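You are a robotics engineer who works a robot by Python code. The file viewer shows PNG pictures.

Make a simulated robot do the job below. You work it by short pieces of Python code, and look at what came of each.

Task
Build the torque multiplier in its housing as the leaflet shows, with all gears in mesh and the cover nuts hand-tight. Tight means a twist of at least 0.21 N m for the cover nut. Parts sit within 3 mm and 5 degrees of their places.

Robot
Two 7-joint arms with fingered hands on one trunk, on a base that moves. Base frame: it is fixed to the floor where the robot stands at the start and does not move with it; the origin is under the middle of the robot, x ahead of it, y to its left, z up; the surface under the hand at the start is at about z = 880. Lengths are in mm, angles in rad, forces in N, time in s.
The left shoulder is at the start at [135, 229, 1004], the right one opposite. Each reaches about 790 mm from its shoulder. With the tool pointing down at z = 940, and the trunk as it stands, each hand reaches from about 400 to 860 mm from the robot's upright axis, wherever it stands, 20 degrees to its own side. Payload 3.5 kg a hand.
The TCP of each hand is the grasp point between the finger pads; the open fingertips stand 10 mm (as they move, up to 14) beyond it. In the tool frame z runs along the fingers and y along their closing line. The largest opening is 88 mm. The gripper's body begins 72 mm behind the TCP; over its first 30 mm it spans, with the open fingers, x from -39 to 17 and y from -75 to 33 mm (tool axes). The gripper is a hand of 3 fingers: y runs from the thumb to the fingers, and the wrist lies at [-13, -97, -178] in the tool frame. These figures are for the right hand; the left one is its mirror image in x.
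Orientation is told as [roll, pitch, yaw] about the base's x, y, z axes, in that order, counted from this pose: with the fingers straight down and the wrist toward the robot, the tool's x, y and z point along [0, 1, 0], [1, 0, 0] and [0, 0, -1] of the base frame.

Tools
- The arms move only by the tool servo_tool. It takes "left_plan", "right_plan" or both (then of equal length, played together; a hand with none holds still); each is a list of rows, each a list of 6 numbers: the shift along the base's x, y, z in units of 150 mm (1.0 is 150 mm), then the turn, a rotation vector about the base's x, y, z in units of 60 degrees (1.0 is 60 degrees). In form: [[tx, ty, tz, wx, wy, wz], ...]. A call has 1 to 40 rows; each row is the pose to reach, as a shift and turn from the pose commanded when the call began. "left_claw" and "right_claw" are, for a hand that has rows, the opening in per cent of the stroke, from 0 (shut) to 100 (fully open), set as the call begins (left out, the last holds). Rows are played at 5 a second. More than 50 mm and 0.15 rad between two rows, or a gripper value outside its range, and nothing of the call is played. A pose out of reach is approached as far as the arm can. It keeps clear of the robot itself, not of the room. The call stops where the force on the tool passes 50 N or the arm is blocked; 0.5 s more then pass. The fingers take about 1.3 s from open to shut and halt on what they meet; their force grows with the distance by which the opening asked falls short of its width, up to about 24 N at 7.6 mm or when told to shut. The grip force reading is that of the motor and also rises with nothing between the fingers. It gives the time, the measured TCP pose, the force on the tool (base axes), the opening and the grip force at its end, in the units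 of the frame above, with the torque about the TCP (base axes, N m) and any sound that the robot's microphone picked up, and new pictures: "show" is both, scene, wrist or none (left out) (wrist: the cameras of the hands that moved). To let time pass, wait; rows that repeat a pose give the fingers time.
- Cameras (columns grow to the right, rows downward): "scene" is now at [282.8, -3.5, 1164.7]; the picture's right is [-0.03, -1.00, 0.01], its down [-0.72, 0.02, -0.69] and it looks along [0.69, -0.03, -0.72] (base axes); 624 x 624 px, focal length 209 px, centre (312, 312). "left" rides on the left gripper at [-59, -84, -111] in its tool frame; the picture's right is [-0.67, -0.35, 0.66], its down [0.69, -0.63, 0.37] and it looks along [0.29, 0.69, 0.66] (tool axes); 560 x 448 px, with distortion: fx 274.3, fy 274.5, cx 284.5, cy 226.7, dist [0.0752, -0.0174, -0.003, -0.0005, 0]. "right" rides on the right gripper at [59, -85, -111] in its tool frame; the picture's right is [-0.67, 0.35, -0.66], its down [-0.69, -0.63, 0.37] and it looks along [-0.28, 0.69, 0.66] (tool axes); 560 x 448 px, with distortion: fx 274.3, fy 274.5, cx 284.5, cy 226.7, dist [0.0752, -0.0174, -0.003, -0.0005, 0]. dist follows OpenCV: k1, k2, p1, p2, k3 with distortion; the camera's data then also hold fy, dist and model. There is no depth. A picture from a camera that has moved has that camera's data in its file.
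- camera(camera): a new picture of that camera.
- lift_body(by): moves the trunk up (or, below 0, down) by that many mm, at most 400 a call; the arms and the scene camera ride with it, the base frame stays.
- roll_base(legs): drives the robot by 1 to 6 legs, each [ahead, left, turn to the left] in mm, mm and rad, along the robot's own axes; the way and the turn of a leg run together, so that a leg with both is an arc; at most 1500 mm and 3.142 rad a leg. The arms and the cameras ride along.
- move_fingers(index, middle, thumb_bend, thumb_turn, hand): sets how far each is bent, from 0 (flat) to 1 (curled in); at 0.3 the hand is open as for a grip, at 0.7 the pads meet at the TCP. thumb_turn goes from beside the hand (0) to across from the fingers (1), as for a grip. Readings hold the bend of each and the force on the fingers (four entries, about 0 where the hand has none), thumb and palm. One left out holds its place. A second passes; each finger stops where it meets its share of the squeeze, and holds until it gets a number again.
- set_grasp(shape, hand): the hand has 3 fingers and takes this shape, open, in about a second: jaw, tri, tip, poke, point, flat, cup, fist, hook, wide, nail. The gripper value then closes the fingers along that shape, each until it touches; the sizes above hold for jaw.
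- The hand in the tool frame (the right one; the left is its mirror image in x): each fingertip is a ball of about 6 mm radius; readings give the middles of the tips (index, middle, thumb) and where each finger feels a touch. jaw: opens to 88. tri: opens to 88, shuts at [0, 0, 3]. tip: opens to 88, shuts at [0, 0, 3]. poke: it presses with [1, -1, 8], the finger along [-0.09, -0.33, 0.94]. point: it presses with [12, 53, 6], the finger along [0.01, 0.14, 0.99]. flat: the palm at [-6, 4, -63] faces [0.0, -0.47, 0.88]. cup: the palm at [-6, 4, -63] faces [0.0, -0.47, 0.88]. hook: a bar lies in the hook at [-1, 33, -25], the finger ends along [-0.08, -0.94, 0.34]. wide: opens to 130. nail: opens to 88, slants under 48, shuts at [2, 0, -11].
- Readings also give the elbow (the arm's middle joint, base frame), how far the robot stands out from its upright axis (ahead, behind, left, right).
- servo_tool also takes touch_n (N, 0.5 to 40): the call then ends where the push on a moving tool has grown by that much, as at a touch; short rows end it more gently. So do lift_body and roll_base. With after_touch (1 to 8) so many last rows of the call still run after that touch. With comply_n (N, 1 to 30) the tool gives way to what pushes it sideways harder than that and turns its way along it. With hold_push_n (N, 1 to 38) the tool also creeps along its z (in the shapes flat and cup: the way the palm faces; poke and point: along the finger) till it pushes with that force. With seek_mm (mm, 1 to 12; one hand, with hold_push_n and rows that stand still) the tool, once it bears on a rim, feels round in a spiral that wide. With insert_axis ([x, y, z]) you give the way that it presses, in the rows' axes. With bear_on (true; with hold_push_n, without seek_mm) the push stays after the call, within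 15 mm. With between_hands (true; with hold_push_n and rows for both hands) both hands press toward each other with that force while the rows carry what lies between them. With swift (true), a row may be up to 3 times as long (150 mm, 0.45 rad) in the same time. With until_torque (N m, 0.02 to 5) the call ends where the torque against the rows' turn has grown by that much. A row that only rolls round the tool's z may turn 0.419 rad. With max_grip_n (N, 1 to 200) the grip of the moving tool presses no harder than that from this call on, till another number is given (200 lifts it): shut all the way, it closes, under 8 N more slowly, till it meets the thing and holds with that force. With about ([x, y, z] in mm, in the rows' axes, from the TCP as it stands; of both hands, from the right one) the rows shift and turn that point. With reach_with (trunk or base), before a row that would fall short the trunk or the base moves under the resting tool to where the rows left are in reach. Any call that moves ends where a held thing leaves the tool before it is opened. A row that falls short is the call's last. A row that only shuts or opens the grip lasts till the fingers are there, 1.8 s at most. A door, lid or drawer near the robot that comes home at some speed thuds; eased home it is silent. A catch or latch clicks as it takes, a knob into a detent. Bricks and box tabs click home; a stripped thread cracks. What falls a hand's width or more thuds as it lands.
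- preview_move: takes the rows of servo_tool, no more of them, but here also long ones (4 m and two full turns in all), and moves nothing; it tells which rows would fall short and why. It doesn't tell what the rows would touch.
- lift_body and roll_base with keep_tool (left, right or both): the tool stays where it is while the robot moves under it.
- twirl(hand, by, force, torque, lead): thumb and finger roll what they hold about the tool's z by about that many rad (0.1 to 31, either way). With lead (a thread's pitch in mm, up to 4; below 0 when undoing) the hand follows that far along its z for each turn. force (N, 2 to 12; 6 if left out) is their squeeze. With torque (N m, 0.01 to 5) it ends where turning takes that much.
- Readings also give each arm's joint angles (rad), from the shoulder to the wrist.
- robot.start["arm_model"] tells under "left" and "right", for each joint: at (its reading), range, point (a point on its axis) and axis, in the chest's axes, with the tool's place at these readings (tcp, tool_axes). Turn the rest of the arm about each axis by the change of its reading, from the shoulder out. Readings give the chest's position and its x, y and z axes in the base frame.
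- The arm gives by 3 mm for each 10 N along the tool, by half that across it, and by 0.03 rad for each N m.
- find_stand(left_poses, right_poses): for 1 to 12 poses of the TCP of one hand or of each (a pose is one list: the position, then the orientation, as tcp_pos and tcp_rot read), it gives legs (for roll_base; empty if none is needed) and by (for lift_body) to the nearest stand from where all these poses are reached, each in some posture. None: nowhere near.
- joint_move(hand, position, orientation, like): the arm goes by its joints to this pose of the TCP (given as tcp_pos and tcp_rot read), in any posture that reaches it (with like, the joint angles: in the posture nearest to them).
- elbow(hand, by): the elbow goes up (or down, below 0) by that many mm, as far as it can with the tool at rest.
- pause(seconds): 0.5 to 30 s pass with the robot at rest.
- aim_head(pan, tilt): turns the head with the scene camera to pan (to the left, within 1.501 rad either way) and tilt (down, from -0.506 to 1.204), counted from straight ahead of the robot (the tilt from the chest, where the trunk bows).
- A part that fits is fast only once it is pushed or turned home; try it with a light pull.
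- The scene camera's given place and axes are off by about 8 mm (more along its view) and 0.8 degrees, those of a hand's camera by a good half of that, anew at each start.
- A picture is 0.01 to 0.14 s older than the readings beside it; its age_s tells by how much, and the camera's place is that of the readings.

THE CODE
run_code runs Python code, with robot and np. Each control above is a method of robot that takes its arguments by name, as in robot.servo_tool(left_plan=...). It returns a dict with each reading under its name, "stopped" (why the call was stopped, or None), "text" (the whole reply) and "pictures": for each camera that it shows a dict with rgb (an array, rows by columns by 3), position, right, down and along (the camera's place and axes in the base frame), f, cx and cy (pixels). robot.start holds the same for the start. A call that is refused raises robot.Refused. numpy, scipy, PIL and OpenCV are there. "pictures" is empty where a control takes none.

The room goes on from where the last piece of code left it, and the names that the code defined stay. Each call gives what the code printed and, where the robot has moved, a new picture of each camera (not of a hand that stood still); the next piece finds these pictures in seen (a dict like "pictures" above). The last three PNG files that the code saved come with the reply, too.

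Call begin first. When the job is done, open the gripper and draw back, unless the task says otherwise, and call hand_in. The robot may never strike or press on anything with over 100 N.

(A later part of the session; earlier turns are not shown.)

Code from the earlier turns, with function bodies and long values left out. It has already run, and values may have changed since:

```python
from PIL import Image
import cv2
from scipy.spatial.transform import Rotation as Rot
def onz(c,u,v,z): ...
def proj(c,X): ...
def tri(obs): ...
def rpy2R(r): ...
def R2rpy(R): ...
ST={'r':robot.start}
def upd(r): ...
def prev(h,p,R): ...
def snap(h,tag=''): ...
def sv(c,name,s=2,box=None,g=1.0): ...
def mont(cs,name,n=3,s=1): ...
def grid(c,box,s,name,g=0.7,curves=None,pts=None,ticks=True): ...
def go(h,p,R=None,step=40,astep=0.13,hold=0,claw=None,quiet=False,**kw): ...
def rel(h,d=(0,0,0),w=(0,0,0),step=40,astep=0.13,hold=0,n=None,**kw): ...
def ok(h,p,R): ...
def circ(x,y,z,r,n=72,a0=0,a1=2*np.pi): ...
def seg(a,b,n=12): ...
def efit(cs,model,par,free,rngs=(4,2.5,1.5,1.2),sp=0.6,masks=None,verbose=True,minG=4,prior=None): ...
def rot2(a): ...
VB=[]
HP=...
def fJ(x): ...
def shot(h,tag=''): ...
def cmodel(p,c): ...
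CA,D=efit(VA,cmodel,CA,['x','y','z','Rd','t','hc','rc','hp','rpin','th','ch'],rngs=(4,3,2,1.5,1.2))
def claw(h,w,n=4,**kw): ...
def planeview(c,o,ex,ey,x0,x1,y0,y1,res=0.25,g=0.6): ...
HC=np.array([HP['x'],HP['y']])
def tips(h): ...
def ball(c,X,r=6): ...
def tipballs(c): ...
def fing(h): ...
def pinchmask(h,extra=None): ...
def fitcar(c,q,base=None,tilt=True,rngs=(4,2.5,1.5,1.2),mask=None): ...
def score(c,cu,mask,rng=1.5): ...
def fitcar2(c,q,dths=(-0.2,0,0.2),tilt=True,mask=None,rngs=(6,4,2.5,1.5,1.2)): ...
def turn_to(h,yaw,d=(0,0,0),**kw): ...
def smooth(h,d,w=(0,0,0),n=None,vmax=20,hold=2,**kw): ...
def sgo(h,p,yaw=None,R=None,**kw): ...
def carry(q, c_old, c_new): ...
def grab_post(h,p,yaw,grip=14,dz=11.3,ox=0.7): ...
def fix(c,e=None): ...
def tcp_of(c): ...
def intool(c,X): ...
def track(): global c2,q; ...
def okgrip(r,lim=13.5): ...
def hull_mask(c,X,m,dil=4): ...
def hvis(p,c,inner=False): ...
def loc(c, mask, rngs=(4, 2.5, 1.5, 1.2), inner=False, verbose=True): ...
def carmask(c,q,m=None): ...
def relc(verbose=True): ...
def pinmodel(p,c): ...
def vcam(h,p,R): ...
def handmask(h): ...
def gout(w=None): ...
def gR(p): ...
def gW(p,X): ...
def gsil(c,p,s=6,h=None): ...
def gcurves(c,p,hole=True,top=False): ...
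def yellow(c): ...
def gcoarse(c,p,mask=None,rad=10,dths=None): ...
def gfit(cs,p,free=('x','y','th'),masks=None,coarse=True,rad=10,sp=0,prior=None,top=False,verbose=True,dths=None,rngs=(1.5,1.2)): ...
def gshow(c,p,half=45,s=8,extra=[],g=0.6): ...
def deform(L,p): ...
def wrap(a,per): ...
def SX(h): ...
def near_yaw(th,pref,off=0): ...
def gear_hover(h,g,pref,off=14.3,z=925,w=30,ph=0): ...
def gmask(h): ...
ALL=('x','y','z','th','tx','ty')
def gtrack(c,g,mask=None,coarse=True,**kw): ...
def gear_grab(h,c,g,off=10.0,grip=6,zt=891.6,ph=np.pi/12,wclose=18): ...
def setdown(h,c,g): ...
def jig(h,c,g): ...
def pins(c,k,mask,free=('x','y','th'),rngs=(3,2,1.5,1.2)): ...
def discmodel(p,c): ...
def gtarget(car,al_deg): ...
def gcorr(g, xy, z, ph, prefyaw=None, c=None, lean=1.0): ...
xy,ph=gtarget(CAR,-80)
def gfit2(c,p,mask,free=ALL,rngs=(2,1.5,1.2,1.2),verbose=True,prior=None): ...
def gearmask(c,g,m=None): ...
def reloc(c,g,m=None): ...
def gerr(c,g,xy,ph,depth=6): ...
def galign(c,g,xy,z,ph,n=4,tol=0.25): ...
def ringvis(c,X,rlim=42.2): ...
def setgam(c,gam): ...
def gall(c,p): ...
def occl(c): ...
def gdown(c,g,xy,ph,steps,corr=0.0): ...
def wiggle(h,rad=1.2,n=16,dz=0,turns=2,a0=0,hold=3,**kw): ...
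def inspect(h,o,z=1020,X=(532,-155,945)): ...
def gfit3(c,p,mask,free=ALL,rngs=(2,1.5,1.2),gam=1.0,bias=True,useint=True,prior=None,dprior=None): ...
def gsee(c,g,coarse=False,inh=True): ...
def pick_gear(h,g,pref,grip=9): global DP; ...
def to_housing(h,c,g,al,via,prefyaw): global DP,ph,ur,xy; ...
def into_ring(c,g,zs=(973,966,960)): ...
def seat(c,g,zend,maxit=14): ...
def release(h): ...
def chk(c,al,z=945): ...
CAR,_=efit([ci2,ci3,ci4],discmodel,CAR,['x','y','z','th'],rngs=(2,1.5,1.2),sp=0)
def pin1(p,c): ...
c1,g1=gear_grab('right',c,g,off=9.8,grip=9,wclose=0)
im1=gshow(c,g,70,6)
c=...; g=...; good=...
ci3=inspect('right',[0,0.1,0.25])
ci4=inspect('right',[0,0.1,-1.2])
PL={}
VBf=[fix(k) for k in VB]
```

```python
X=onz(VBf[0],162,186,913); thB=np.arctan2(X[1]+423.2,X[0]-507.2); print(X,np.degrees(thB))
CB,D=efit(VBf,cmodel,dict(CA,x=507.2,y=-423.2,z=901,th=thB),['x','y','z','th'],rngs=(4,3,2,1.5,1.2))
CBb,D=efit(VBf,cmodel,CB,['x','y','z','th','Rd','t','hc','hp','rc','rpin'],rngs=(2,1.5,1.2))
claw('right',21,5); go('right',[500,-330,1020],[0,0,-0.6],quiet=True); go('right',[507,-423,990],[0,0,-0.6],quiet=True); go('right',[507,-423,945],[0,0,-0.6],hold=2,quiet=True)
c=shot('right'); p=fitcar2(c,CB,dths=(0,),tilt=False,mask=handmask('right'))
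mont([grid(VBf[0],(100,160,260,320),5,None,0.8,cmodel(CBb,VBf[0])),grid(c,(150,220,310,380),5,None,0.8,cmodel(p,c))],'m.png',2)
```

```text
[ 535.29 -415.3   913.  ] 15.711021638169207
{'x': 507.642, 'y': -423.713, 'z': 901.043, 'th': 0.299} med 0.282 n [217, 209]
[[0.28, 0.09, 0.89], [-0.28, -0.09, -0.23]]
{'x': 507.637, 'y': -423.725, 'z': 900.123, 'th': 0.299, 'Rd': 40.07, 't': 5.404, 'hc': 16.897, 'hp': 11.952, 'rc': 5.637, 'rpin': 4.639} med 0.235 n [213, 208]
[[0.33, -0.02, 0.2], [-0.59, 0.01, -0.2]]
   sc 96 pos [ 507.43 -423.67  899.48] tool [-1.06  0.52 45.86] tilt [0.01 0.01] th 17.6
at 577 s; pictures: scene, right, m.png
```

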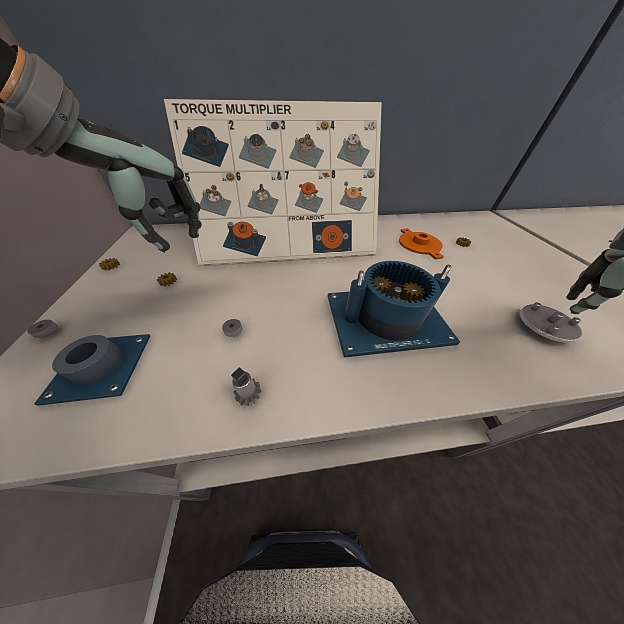

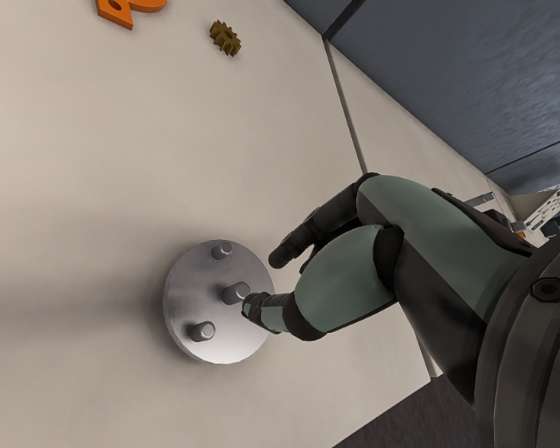

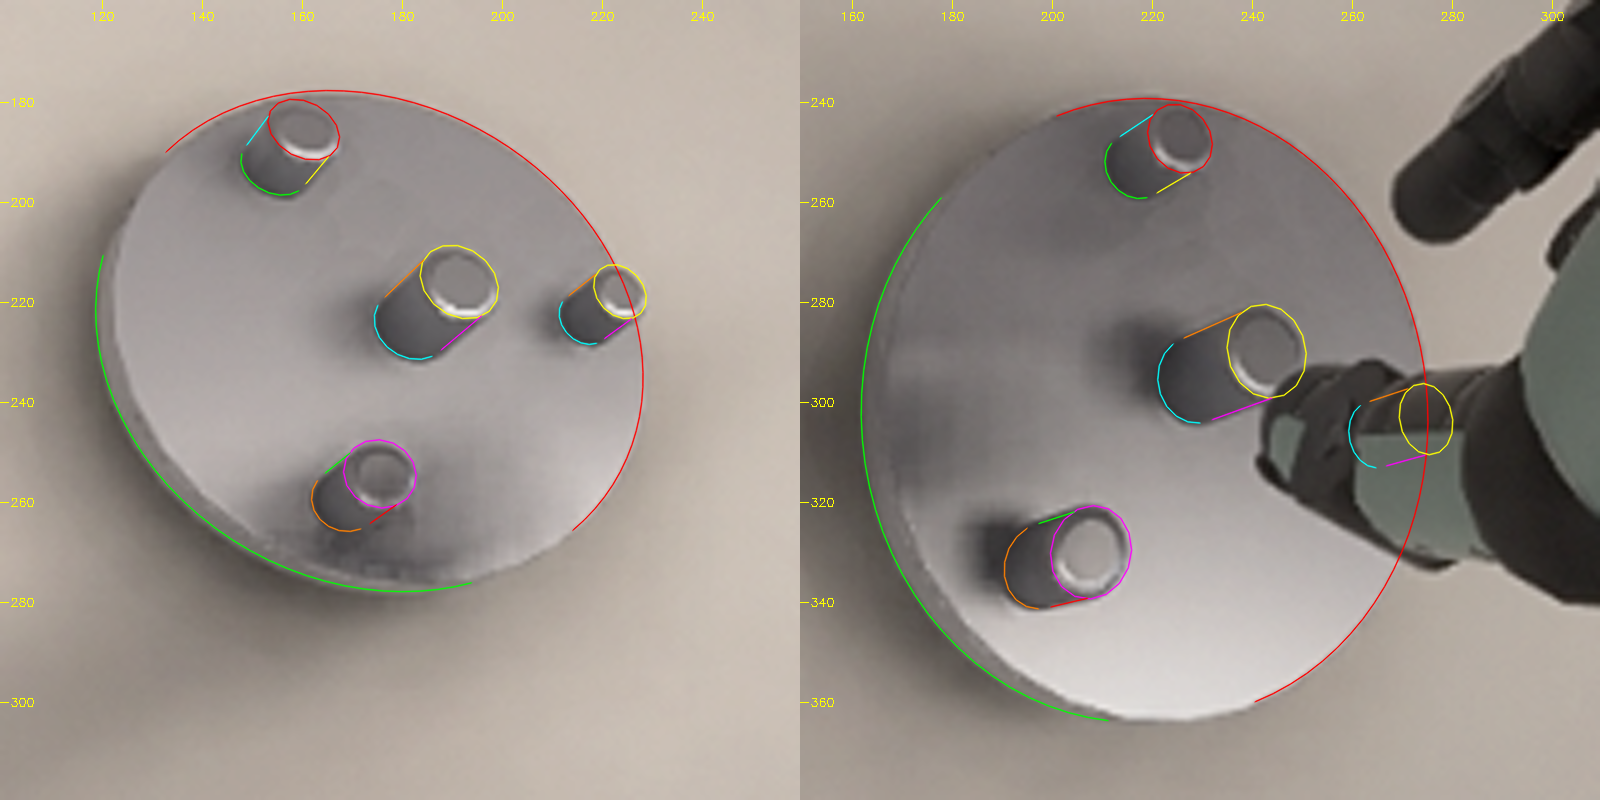

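```python
CB=dict(CBb,t=5.8); p=dict(CB,x=p['x'],y=p['y'],z=p['z'],th=p['th'])
print(prev('right',[507,-423,912],[0,0,np.radians(-68)]).split('\n')[0])
c2,q=grab_post('right',p,-68,grip=8)
for dz in [3,3]:
    r=rel('right',[0,0,dz],n=3,hold=3,quiet=True); fing('right'); track()
grid(c2,(170,190,370,390),4,'a.png',0.7,cmodel(q,c2))
```

```text
every row is in reach
   sc 113 pos [ 507.7  -424.63  898.5 ] tool [-0.76  1.72 47.01] tilt [0.01 0.01] th 17.2
   sc 84 pos [ 507.69 -423.88  899.1 ] tool [ 0.82 -0.44 11.34] tilt [0.01 0.01] th 17.3
   sc 88 pos [ 507.61 -423.79  898.89] tool [ 0.75 -0.84 11.63] tilt [0.01 0.01] th 17.2
  tips [[-0.3, 16.3, 2.7], [-8.2, -3.0, -38.7], [0.4, -17.0, 1.9]] ff [0.1, 0.0, 0.0, 0.0, 0.1, 0.0] w 22.9 gf 0.1 meanF [0.11, 0.19, -0.07]
right t 584.7 pos [507.5, -424.8, 910.1] rot [-0.003, 0.0, -1.182] F [-0.1, 0.2, 0.2] M [0.0, 0.0, 0.0] w 8.0 gf 8.1 stop None
  tips [[1.0, 8.7, 2.7], [-7.3, -3.6, -48.7], [-0.1, -10.9, 2.6]] ff [7.5, 0.0, 0.0, 0.0, 7.7, 0.0] w 8.0 gf 8.2 meanF [0.2, 0.08, -0.27]
   sc 90 pos [ 507.88 -423.95  899.01] tool [ 0.87 -0.63 11.29] tilt [0.16 0.14] th 18.8
  tips [[1.0, 8.7, 2.7], [-7.1, -1.9, -49.9], [1.2, -11.1, 2.0]] ff [7.4, 0.1, 0.0, 0.0, 7.4, 0.0] w 8.2 gf 8.1 meanF [0.05, 0.24, -2.07]
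   sc 95 pos [ 508.05 -424.04  901.42] tool [ 1.84 -0.74 11.  ] tilt [1.48 0.19] th 13.1
  tips [[1.0, 8.7, 2.7], [-7.1, -1.9, -49.9], [1.2, -11.1, 2.0]] ff [7.4, 0.0, 0.0, 0.0, 7.4, 0.0] w 7.0 gf 8.4 meanF [-0.4, -0.33, -1.95]
   sc 89 pos [ 508.06 -424.06  903.85] tool [ 1.33 -0.56 11.36] tilt [0.04 0.31] th 15.3
at 588 s; pictures: scene, right, a.png
```

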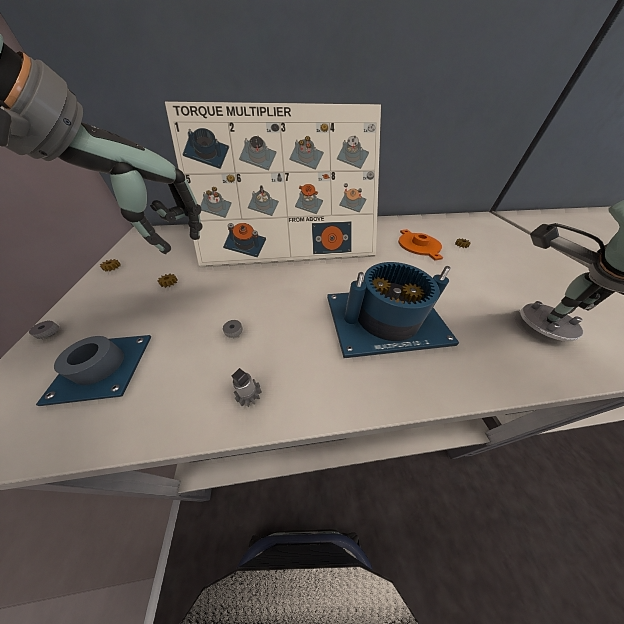

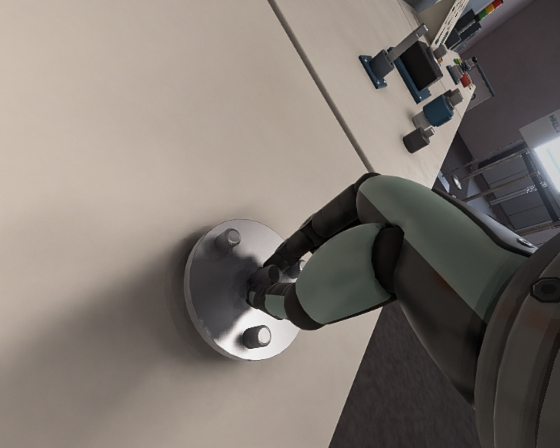

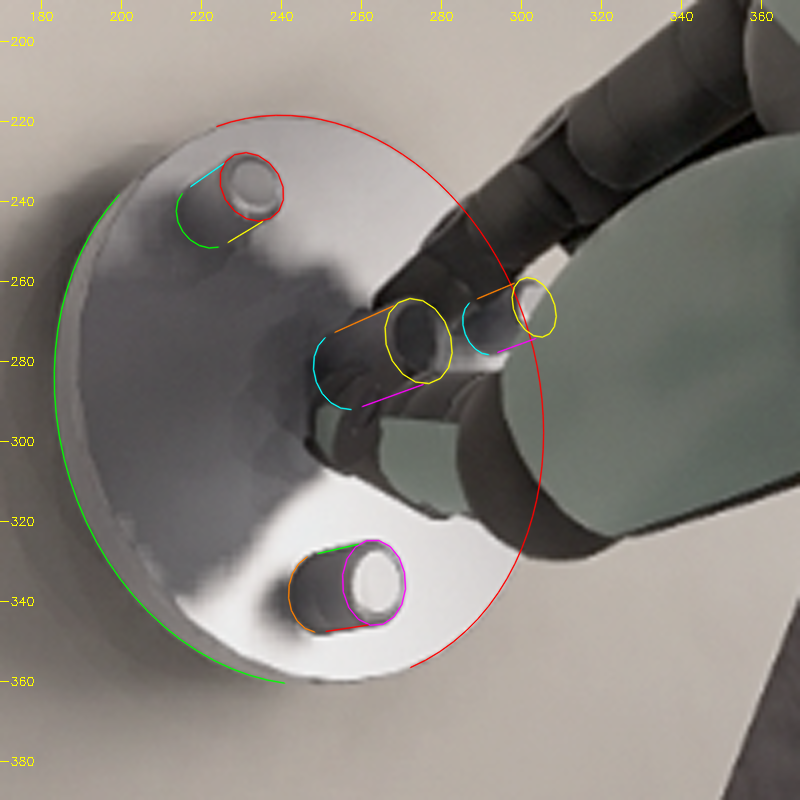

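```python
for tgt,yaw in [([507,-424,960],-68),([515,-300,1035],-55),([531,-156,1040],-44)]:
    r=sgo('right',tgt,np.radians(yaw),vmax=12,hold=3,quiet=True); fing('right'); track()
    if not okgrip(r): break
r=upd(robot.aim_head(pan=0.3,tilt=0.1)); s=snap('scene')
u=proj(s,[q['x'],q['y'],q['z']-10])[0].astype(int); print(u)
grid(s,(u[0]-90,u[1]-60,u[0]+90,u[1]+70),7,'a.png',0.5)
```

```text
tips [[1.0, 8.7, 2.7], [-7.1, -1.9, -49.9], [1.2, -11.1, 2.0]] ff [7.4, 0.0, 0.0, 0.0, 7.4, 0.1] w 7.0 gf 8.3 meanF [0.19, 0.05, -2.15]
   sc 76 pos [ 508.15 -423.6   949.34] tool [ 1.34 -0.53 11.23] tilt [-0.86 -0.2 ] th 15.7
  tips [[1.0, 8.7, 2.7], [-7.1, -1.9, -49.9], [-0.1, -10.6, 2.2]] ff [7.6, 0.0, 0.0, 0.1, 7.6, 0.0] w 7.6 gf 7.8 meanF [0.05, -0.29, -2.35]
   sc 88 pos [ 514.94 -299.18 1024.17] tool [ 0.77 -0.56 11.49] tilt [-0.25  1.62] th 30.6
  tips [[1.0, 8.7, 2.7], [-7.1, -1.9, -49.9], [-0.1, -10.6, 2.2]] ff [7.8, 0.1, 0.1, 0.0, 7.6, 0.1] w 8.0 gf 7.9 meanF [0.01, 0.33, -2.18]
   sc 89 pos [ 530.16 -154.98 1028.29] tool [ 1.08 -0.9  11.28] tilt [0.08 2.17] th 40.6
[554 366]
at 601 s; pictures: scene, right, a.png
```

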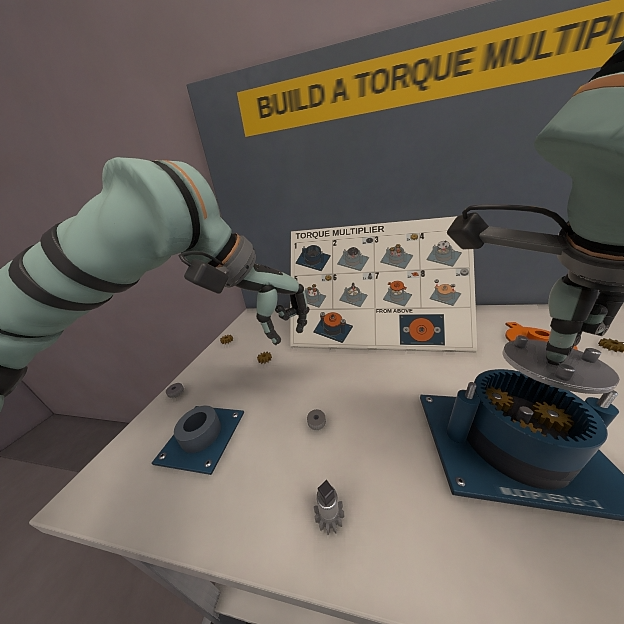

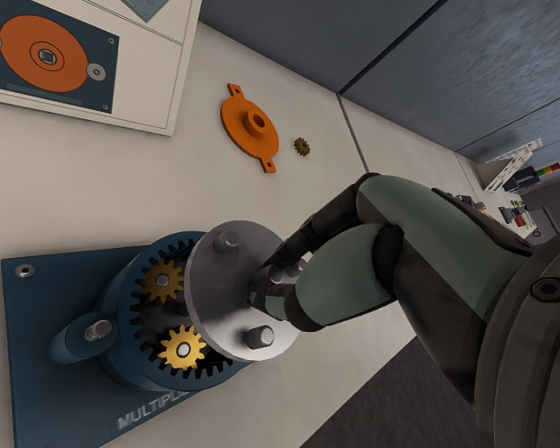

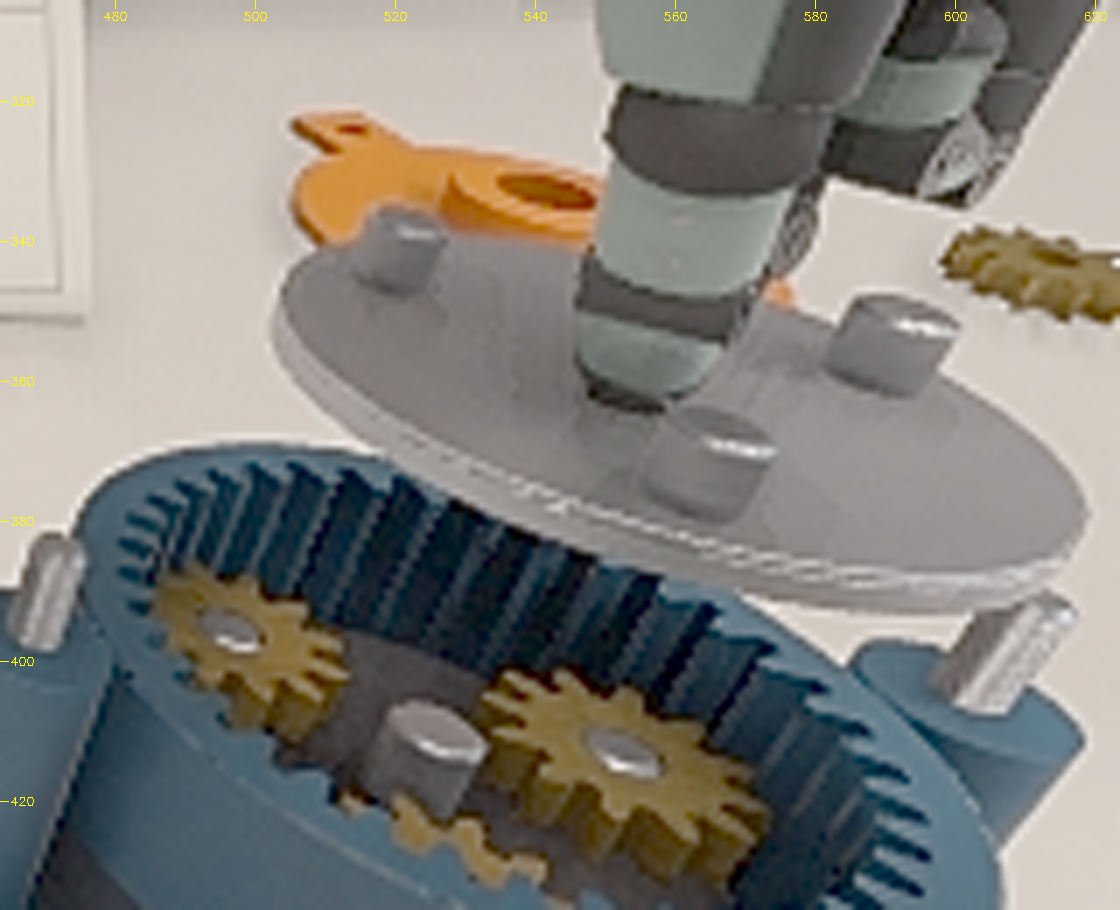

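```python
upd(robot.aim_head(pan=-0.037,tilt=0.435))
Xs=np.array([q['x'],q['y'],q['z']-14])
for pos,o in [([560,50,945],[0,0,-1.3]),([560,50,945],[0,0,-1.6]),([560,50,945],[0,0,-1.9]),([560,40,950],[0,-0.3,-1.6]),([560,40,950],[0,-0.3,-1.9]),([520,40,950],[0,-0.3,-1.3])]:
    v=vcam('left',pos,rpy2R(o)); u=proj(v,[Xs,Xs+[1,0,0],Xs+[0,0,1]]); d=v['position']-Xs
    print(pos,o,u[0],np.linalg.norm(u[1:]-u[0],axis=1),'el',np.degrees(np.arctan2(d[2],np.hypot(*d[:2]))).round(),v['position'],ok('left',pos,o))
```

```text
[560, 50, 945] [0, 0, -1.3] [220.93  -9.51] [1.51 1.76] el 9.0 [ 482.59  114.99 1057.49] True
[560, 50, 945] [0, 0, -1.6] [175.35  57.67] [1.23 1.49] el 8.0 [ 505.26  134.96 1057.49] True
[560, 50, 945] [0, 0, -1.9] [138.07 117.58] [1.11 1.37] el 8.0 [ 532.81  147.35 1057.49] True
[560, 40, 950] [0, -0.3, -1.6] [236.56 109.89] [1.01 1.09] el 3.0 [ 506.12  154.47 1032.84] True
[560, 40, 950] [0, -0.3, -1.9] [202.8  154.76] [0.93 1.02] el 3.0 [ 542.35  165.28 1032.84] True
[520, 40, 950] [0, -0.3, -1.3] [247.89  95.24] [1.02 1.13] el 3.0 [ 434.7   133.43 1032.84] True
at 602 s; pictures: scene
```

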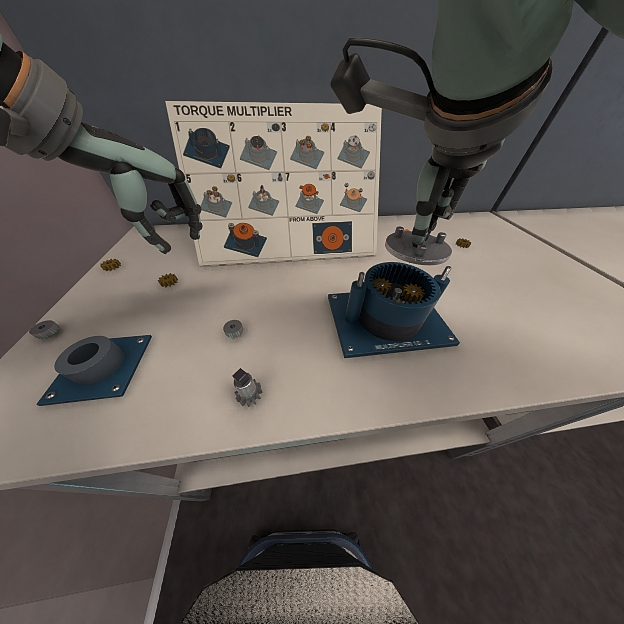

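```python
go('left',[560,70,990],[0,0,-1.5],quiet=True); go('left',[560,35,940],[0,0,-1.55],hold=2)
cs1=shot('left'); track()
u=proj(cs1,[q['x'],q['y'],q['z']-5])[0].astype(int)
def sunmodel(q,dth,z0=-8,z1=-20):
    k=dict(q,th=q['th']+dth); return [gW(k,seg([17.3*np.cos(a),17.3*np.sin(a),z0],[17.3*np.cos(a),17.3*np.sin(a),z1],3)) for a in np.arange(12)*np.pi/6]
k,_=efit([cs1],cmodel,q,['x','y','z'],rngs=(3,2,1.5),sp=0,prior={'y':(q['y'],0.3)})
fr=[s_ for s_ in sunmodel(k,0) if (s_[0][:2]-[k['x'],k['y']])@(cs1['position'][:2]-[k['x'],k['y']])>-300]
mont([grid(cs1,(u[0]-60,u[1]-50,u[0]+60,u[1]+55),8,None,0.5,cu) for cu in([],fr+cmodel(k,cs1))],'m.png',2)
```

```text
left t 605.8 pos [558.4, 36.3, 940.9] rot [0.002, 0.002, -1.55] F [-1.0, -0.9, 0.8] M [0.01, 0.02, 0.0] w 27.8 gf 0.1 stop None
   sc 87 pos [ 529.9  -155.1  1028.48] tool [ 1.12 -0.92 11.32] tilt [0.24 2.1 ] th 40.5
{'x': 530.59, 'y': -155.048, 'z': 1028.679} med 0.502 n [141]
at 606 s; pictures: scene, left, m.png
```

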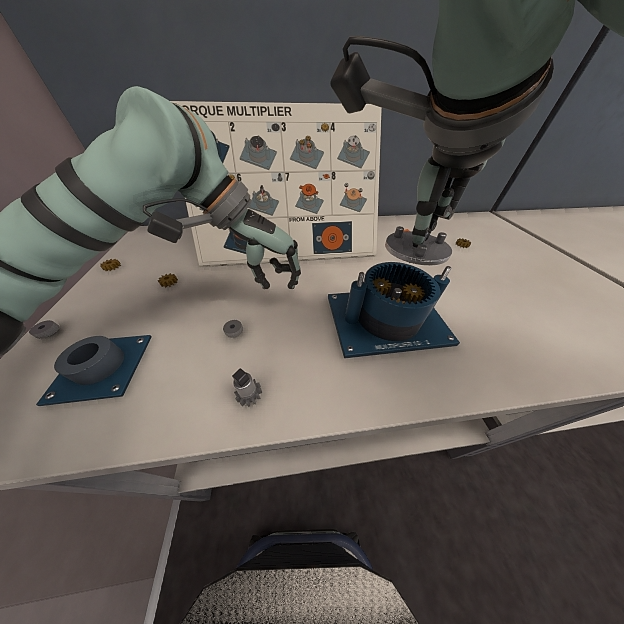

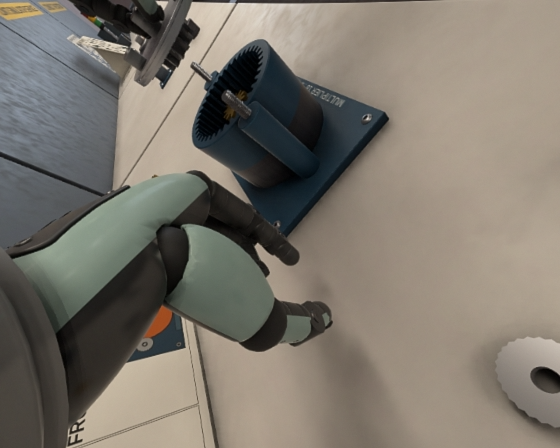

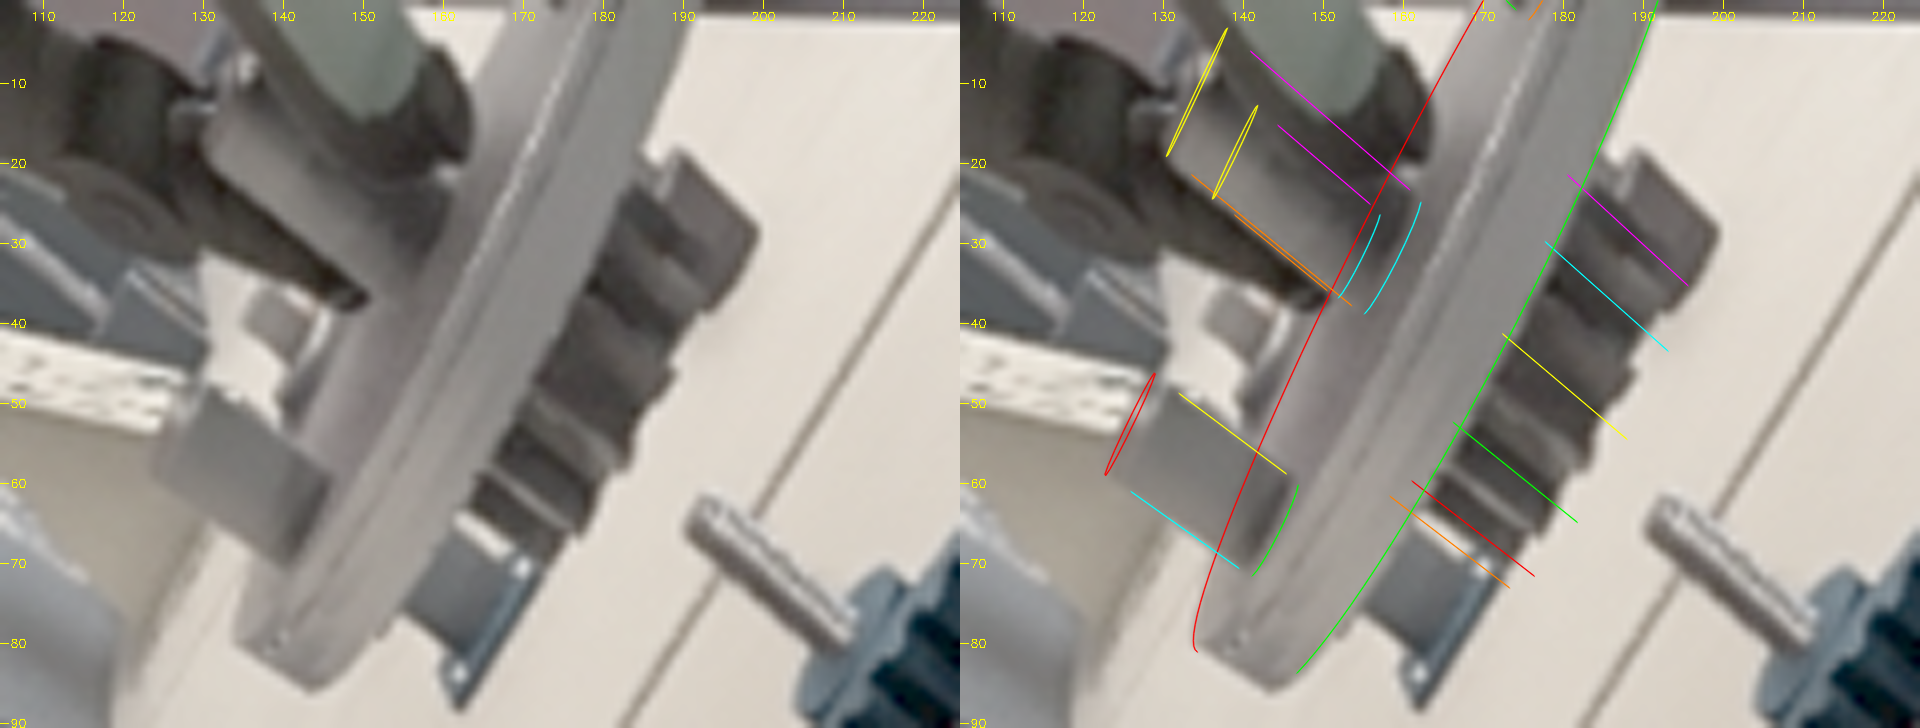

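```python
o=np.array([k['x'],k['y'],k['z']]); dv=o-cs1['position']; dv/=np.linalg.norm(dv); ex=np.cross(dv,[0,0,1]); ex/=np.linalg.norm(ex); ey=np.cross(dv,ex)
res=0.06; xs=np.arange(-45,45,res); ys=np.arange(-20,28,res); XX,YY=np.meshgrid(xs,ys)
uvv=proj(cs1,o+XX.reshape(-1,1)*ex+YY.reshape(-1,1)*ey).reshape(*XX.shape,2).astype(np.float32)
im=cv2.remap(cs1['rgb'],uvv[...,0],uvv[...,1],cv2.INTER_CUBIC); im=(255*np.clip(im/150.,0,1)**0.7).astype(np.uint8)
def toplane(X):
    d=X-cs1['position']; t=((o-cs1['position'])@dv)/(d@dv); Y=cs1['position']+d*t[:,None]-o; return np.c_[(Y@ex+45)/res,(Y@ey+20)/res]
for dth,col in((0,(255,0,0)),(15,(0,255,0))):
    for s_ in sunmodel(k,np.radians(dth),-18.5,-21):
        if (s_[0][:2]-o[:2])@(-dv[:2])>0: a_=toplane(s_).astype(int); cv2.line(im,tuple(a_[0]),tuple(a_[-1]),col,2)
for cu in cmodel(k,cs1): cv2.polylines(im,[toplane(cu).astype(np.int32)],False,(255,255,0),1)
Image.fromarray(im).save('a.png')
```

```text
at 606 s; pictures: a.png
```

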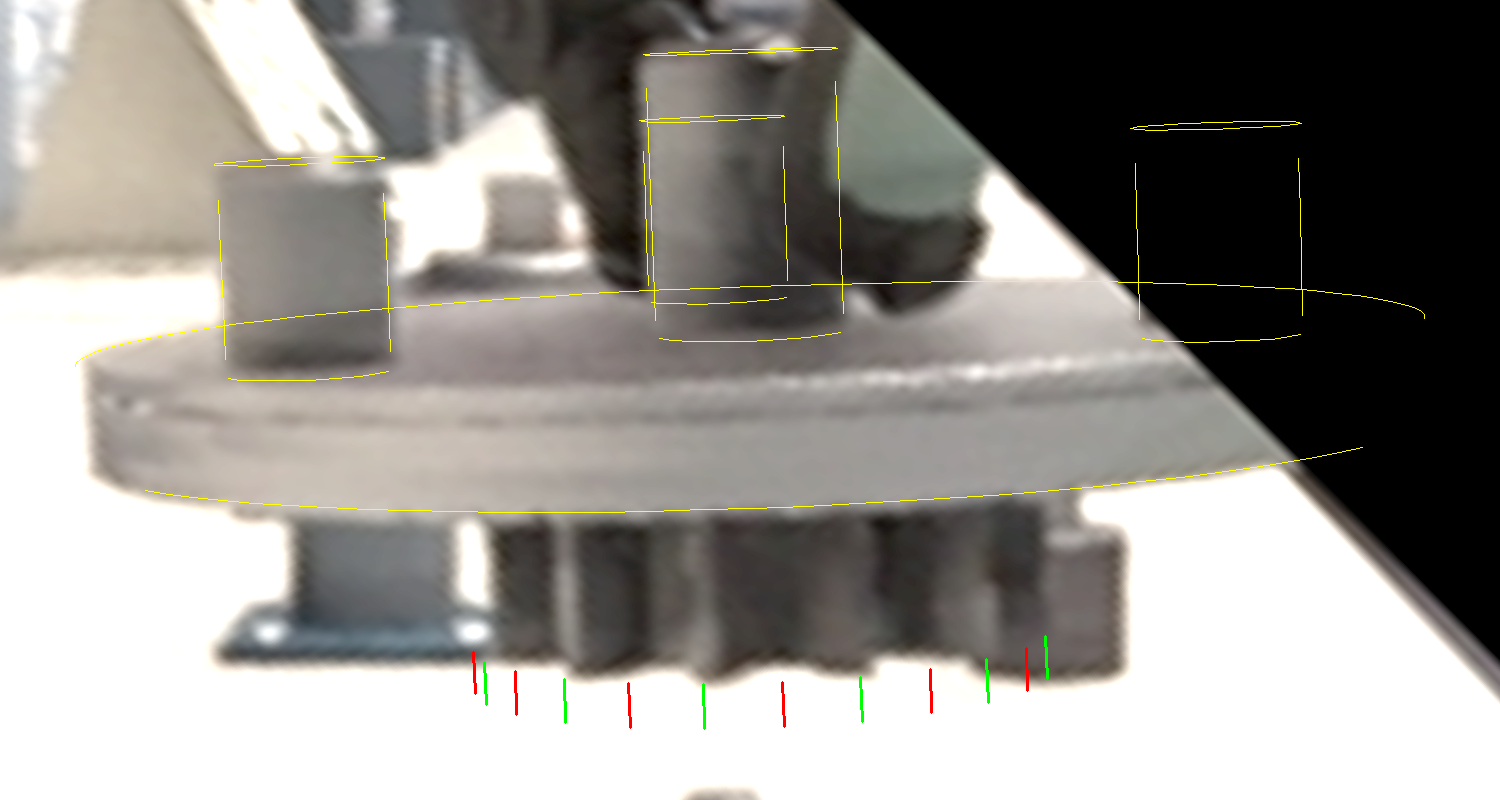

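```python
go('left',[560,90,1000],[0,0,-1.3],quiet=True); go('left',[560,200,1020],[0,0,-0.6],quiet=True)
def carmask(c,q,m=None):
    m=pinchmask(c['hand']) if m is None else m
    return hull_mask(c,np.vstack([circ(q['x'],q['y'],q['z']+dz,r_) for dz,r_ in((0,40),(-7,40),(12,35))]),m)
def cmodel_vis(p,c):
    cu=cmodel(p,c); out=[]
    for a in cu:
        v=ringvis(c,a)
        for run in np.split(np.arange(len(v)),np.where(np.diff(v))[0]+1):
            if v[run[0]] and len(run)>1: out.append(a[run])
    return out
def csee():
    global c2,q
    h=c2['hand']; c3=shot(h); k=carry(q,c2,c3); cl=loc(c3,carmask(c3,k),verbose=False); k=carry(k,c3,cl)
    for rngs in((4,2.5),(1.5,1.2)):
        Rk=gR(k); o=np.array([k['x'],k['y'],k['z']]); L=[(a-o)@Rk for a in cmodel_vis(k,cl)]
        k,_=efit([cl],lambda p,c:[gW(p,a) for a in L],k,list(ALL),rngs=rngs,sp=0,masks=[pinchmask(h)],verbose=False)
    c2,q=cl,k; r=ST['r']; B_=gW(q,np.array([[0,0,-19.]]))[0]
    print('  bottom err',(B_[:2]-CC).round(2),'z',round(q['z'],2),'th',round(np.degrees(q['th']),1),'tilt',np.degrees([q['tx'],q['ty']]).round(1),'tool',intool(c2,[q['x'],q['y'],q['z']]),'F',r.get(h+'_mean force'),'ff',r[h+'_finger forces'][0],r[h+'_finger forces'][4])
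    return B_[:2]-CC
CC=np.array([531.9,-154.9]); THB=np.radians(54.4)
def calign(z,n=3,tol=0.35):
    for i in range(n):
        dR=rot2(THB)@gR(q).T; w=Rot.from_matrix(dR).as_rotvec()
        if np.linalg.norm(w)<np.radians(0.7): w=w*0; dR=np.eye(3)
        B_=gW(q,np.array([[0,0,-19.]]))[0]; d=np.r_[CC,z-19]+dR@(c2['p']-B_)-c2['p']
        r=smooth(c2['hand'],d,w,vmax=8,hold=3,quiet=True); e=csee()
        if r['stopped'] or (np.linalg.norm(e)<tol and abs(q['th']-THB)<np.radians(0.8) and np.hypot(q['tx'],q['ty'])<np.radians(1)): break
csee(); calign(995,1); calign(973,3)
grid(c2,(150,170,390,410),4,'a.png',0.7,cmodel_vis(q,c2))
```

```text
bottom err [-2.72  0.3 ] z 1028.89 th 40.7 tilt [0. 2.] tool [ 1.08 -1.07 11.43] F [0.25, -0.37, -2.04] ff 7.0 6.9
  bottom err [0.16 0.03] z 995.24 th 55.0 tilt [0.2 0. ] tool [ 1.04 -1.25 11.41] F [-0.3, 0.16, -2.17] ff 6.9 6.8
  bottom err [-0.27 -0.77] z 973.28 th 54.8 tilt [-0.7  0.1] tool [ 1.04 -1.29 11.04] F [0.21, -0.17, -2.21] ff 6.9 6.9
  bottom err [-0.07 -0.06] z 972.85 th 54.4 tilt [-0.2 -0.1] tool [ 0.95 -1.24 11.12] F [-0.01, 0.31, -1.93] ff 6.9 6.9
at 614 s; pictures: scene, right, left, a.png
```

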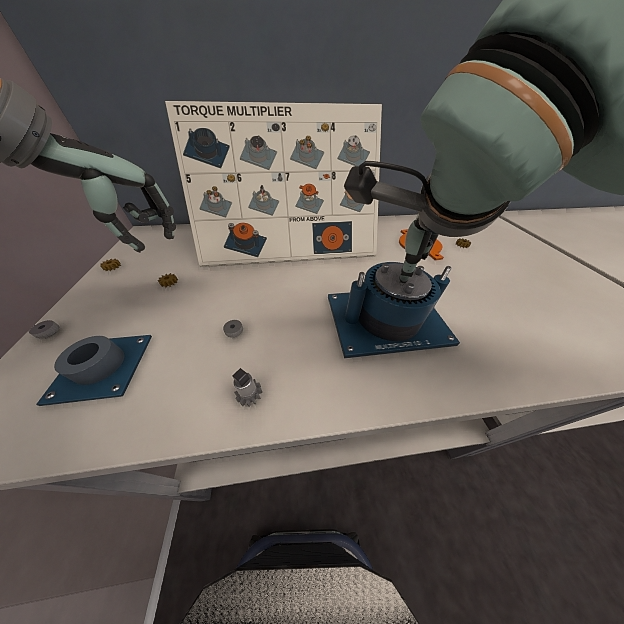

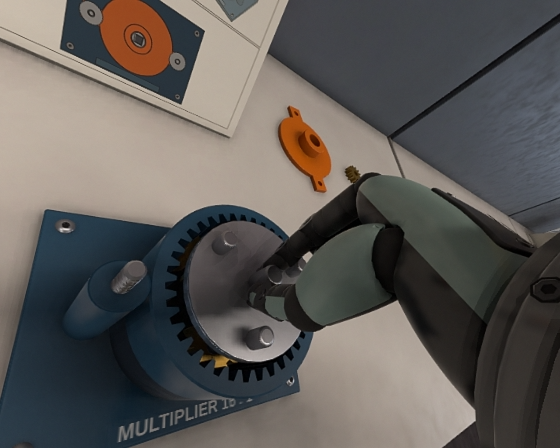

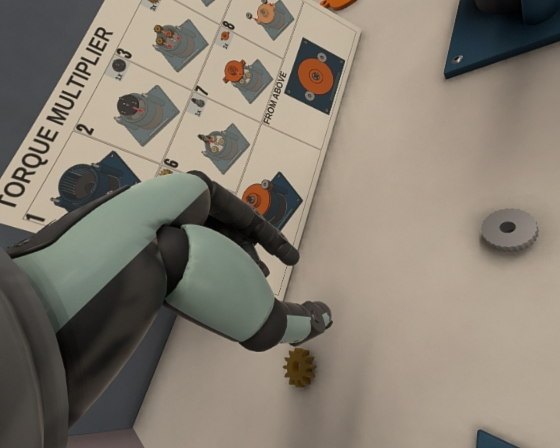

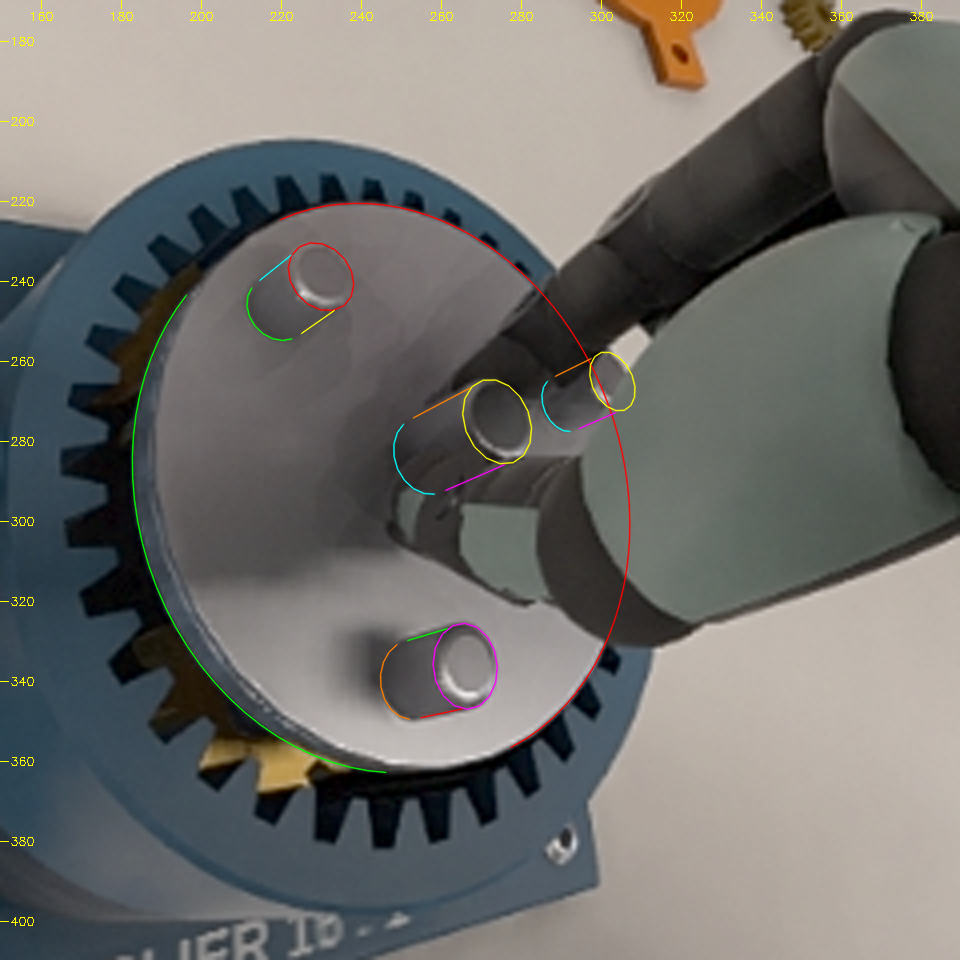

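```python
def cdown(zend,W_=2.1,dz=2,maxit=14):
    h=c2['hand']
    for i in range(maxit):
        if q['z']<zend+0.4: break
        e=gW(q,np.array([[0,0,-19.]]))[0][:2]-CC
        r=rel(h,[-0.4*e[0],-0.4*e[1],-min(dz,q['z']-zend)],n=2,hold=3,touch_n=3,quiet=True); csee()
        if r['stopped'] or r[h+'_mean force'][2]>-W_+1.2 or np.hypot(q['tx'],q['ty'])>np.radians(3): break
cdown(951)
grid(c2,(150,170,390,410),4,'a.png',0.7,cmodel_vis(q,c2))
```

```text
bottom err [0.23 0.04] z 970.99 th 54.2 tilt [-0.3 -0. ] tool [ 0.98 -1.3  11.02] F [-0.13, -0.19, -2.32] ff 6.9 6.9
  bottom err [-0.23  0.01] z 968.77 th 54.3 tilt [-0.2  0.1] tool [ 1.06 -1.39 10.85] F [0.08, -0.12, -1.92] ff 6.9 6.9
  bottom err [ 0.11 -0.02] z 966.69 th 54.4 tilt [0.5 0.1] tool [ 1.11 -1.47 10.88] F [-0.48, -0.05, -1.76] ff 7.0 7.0
  bottom err [-0.27  0.46] z 964.8 th 54.1 tilt [-0.4  0.2] tool [ 1.16 -1.51 10.79] F [0.09, 0.3, -2.34] ff 7.0 7.0
  bottom err [-0.14  0.07] z 963.56 th 54.3 tilt [0.2 0.4] tool [ 1.18 -1.58 10.8 ] F [0.03, 0.3, -1.92] ff 7.0 7.0
  bottom err [-0.35  0.13] z 960.97 th 54.1 tilt [-0.4  0.2] tool [ 1.19 -1.55 10.76] F [-0.54, -0.28, -2.03] ff 7.0 7.0
  bottom err [-0.1  0.2] z 958.94 th 54.0 tilt [-0.5  0.4] tool [ 1.18 -1.56 10.84] F [-0.19, 0.06, -2.24] ff 7.0 7.1
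  bottom err [-0.15  0.25] z 956.72 th 54.4 tilt [0.3 1.1] tool [ 1.18 -1.74 10.94] F [-0.56, 0.5, -1.94] ff 6.7 7.4
  bottom err [-0.26  0.01] z 954.77 th 54.7 tilt [-0.4  1.4] tool [ 0.91 -1.71 11.15] F [-0.61, 0.35, -1.92] ff 6.8 7.4
  bottom err [-0.36  0.41] z 953.54 th 54.5 tilt [0.5 1.3] tool [ 1.28 -2.05 10.91] F [-0.59, 1.34, -1.18] ff 6.6 8.0
right t 626.8 pos [532.6, -156.5, 963.8] rot [0.039, -0.021, -0.538] F [-0.2, 1.7, -0.2] M [0.01, -0.02, 0.01] w 7.6 gf 8.2 stop stopped in row 3 (right hand): the force on the tool changed by as much as was asked; the commanded pose now lies on the row's line, as far along as the tool got
  bottom err [0.06 0.15] z 952.97 th 54.9 tilt [-0.6 -0.1] tool [ 1.29 -1.82 10.79] F [-0.59, 1.34, -1.18] ff 6.9 8.0
at 627 s; pictures: scene, right, a.png
```

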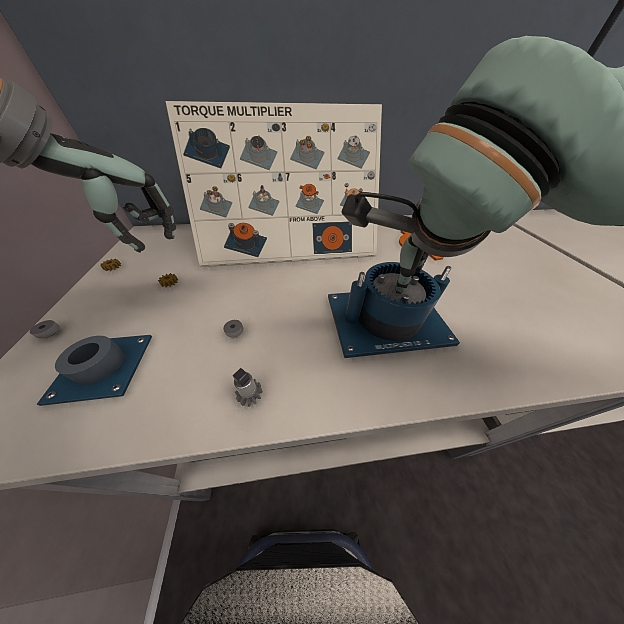

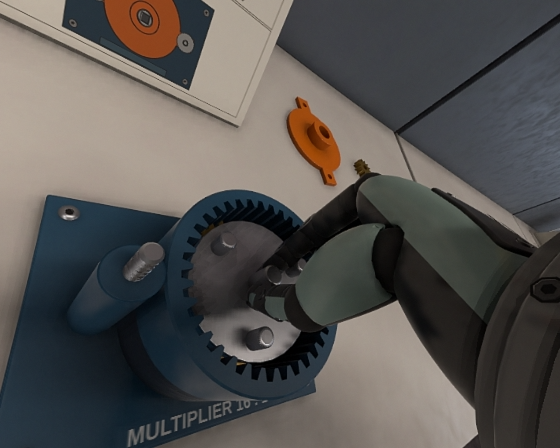

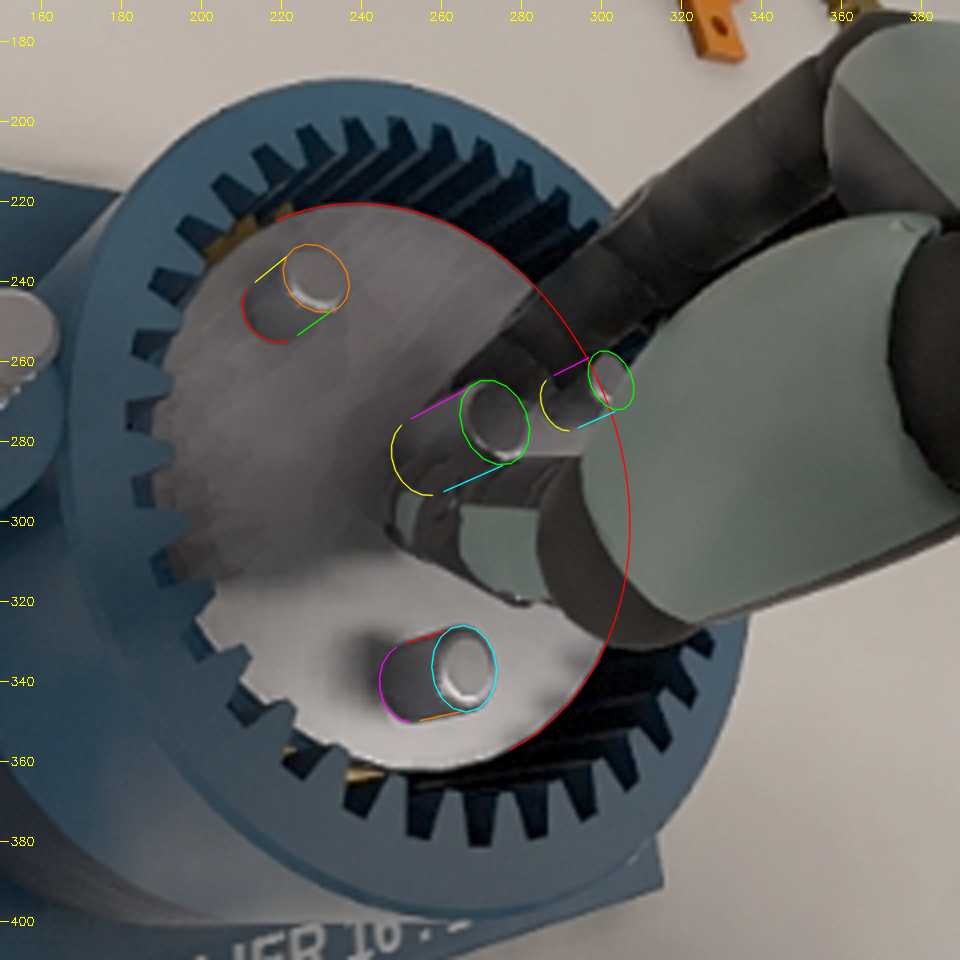

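```python
rel('right',[-0.3,0.6,0],hold=1,quiet=True); claw('right',21,7); fing('right'); rel('right',[0,0,62],step=12,quiet=True)
ci3=inspect('right',[0,0.1,0.25],1030,(532,-155,960)); ci4=inspect('right',[0,0.1,-1.2],1030,(532,-155,960))
k=dict(q,tx=1e-4,ty=1e-4); L={}
def fitstatic(cs,k,free):
    for rngs in((2.5,1.5),(1.2,1.2)):
        Rk=gR(k); o=np.array([k['x'],k['y'],k['z']]); L={id(c):[(a-o)@Rk for a in cmodel_vis(k,c)] for c in cs}
        k,_=efit(cs,lambda p,c:[gW(p,a) for a in L[id(c)]],k,list(free),rngs=rngs,sp=0,verbose=False)
    print(np.round([k['x']-HP['x'],k['y']-HP['y'],k['z']],2),np.degrees([k['th'],k['tx'],k['ty']])); return k
CAR2=fitstatic([ci3,ci4],k,ALL)
for al in(54,174,-66):
    x_,_=gtarget(CAR2,al); pp,_=efit([ci3,ci4],pin1,dict(x=x_[0],y=x_[1],z=964.5,r=4.4),['x','y','z','r'],rngs=(2,1.5,1.2),sp=0); print(x_)
mont([grid(k,(50,140,250,340),4,None,0.6,cmodel_vis(CAR2,k)) for k in(ci3,ci4)],'m.png',2)
```

```text
tips [[0.0, 17.3, 2.5], [-6.7, -2.5, -40.6], [0.3, -16.2, 1.3]] ff [0.0, 0.0, 0.0, 0.0, 0.1, 0.0] w 20.9 gf 0.0 meanF [0.16, 0.04, 0.27]
[  0.44   0.1  952.51] [55.2  -0.6   0.23]
{'x': 549.733, 'y': -130.549, 'z': 963.854, 'r': 4.535} med 0.207 n [24, 25]
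[ 549.37 -130.27]
{'x': 502.612, 'y': -152.393, 'z': 963.676, 'r': 4.733} med 0.22 n [24, 25]
[ 502.35 -152.39]
{'x': 545.3, 'y': -182.213, 'z': 964.207, 'r': 4.605} med 0.264 n [25, 23]
[ 545.02 -182.05]
at 636 s; pictures: scene, right, m.png
```

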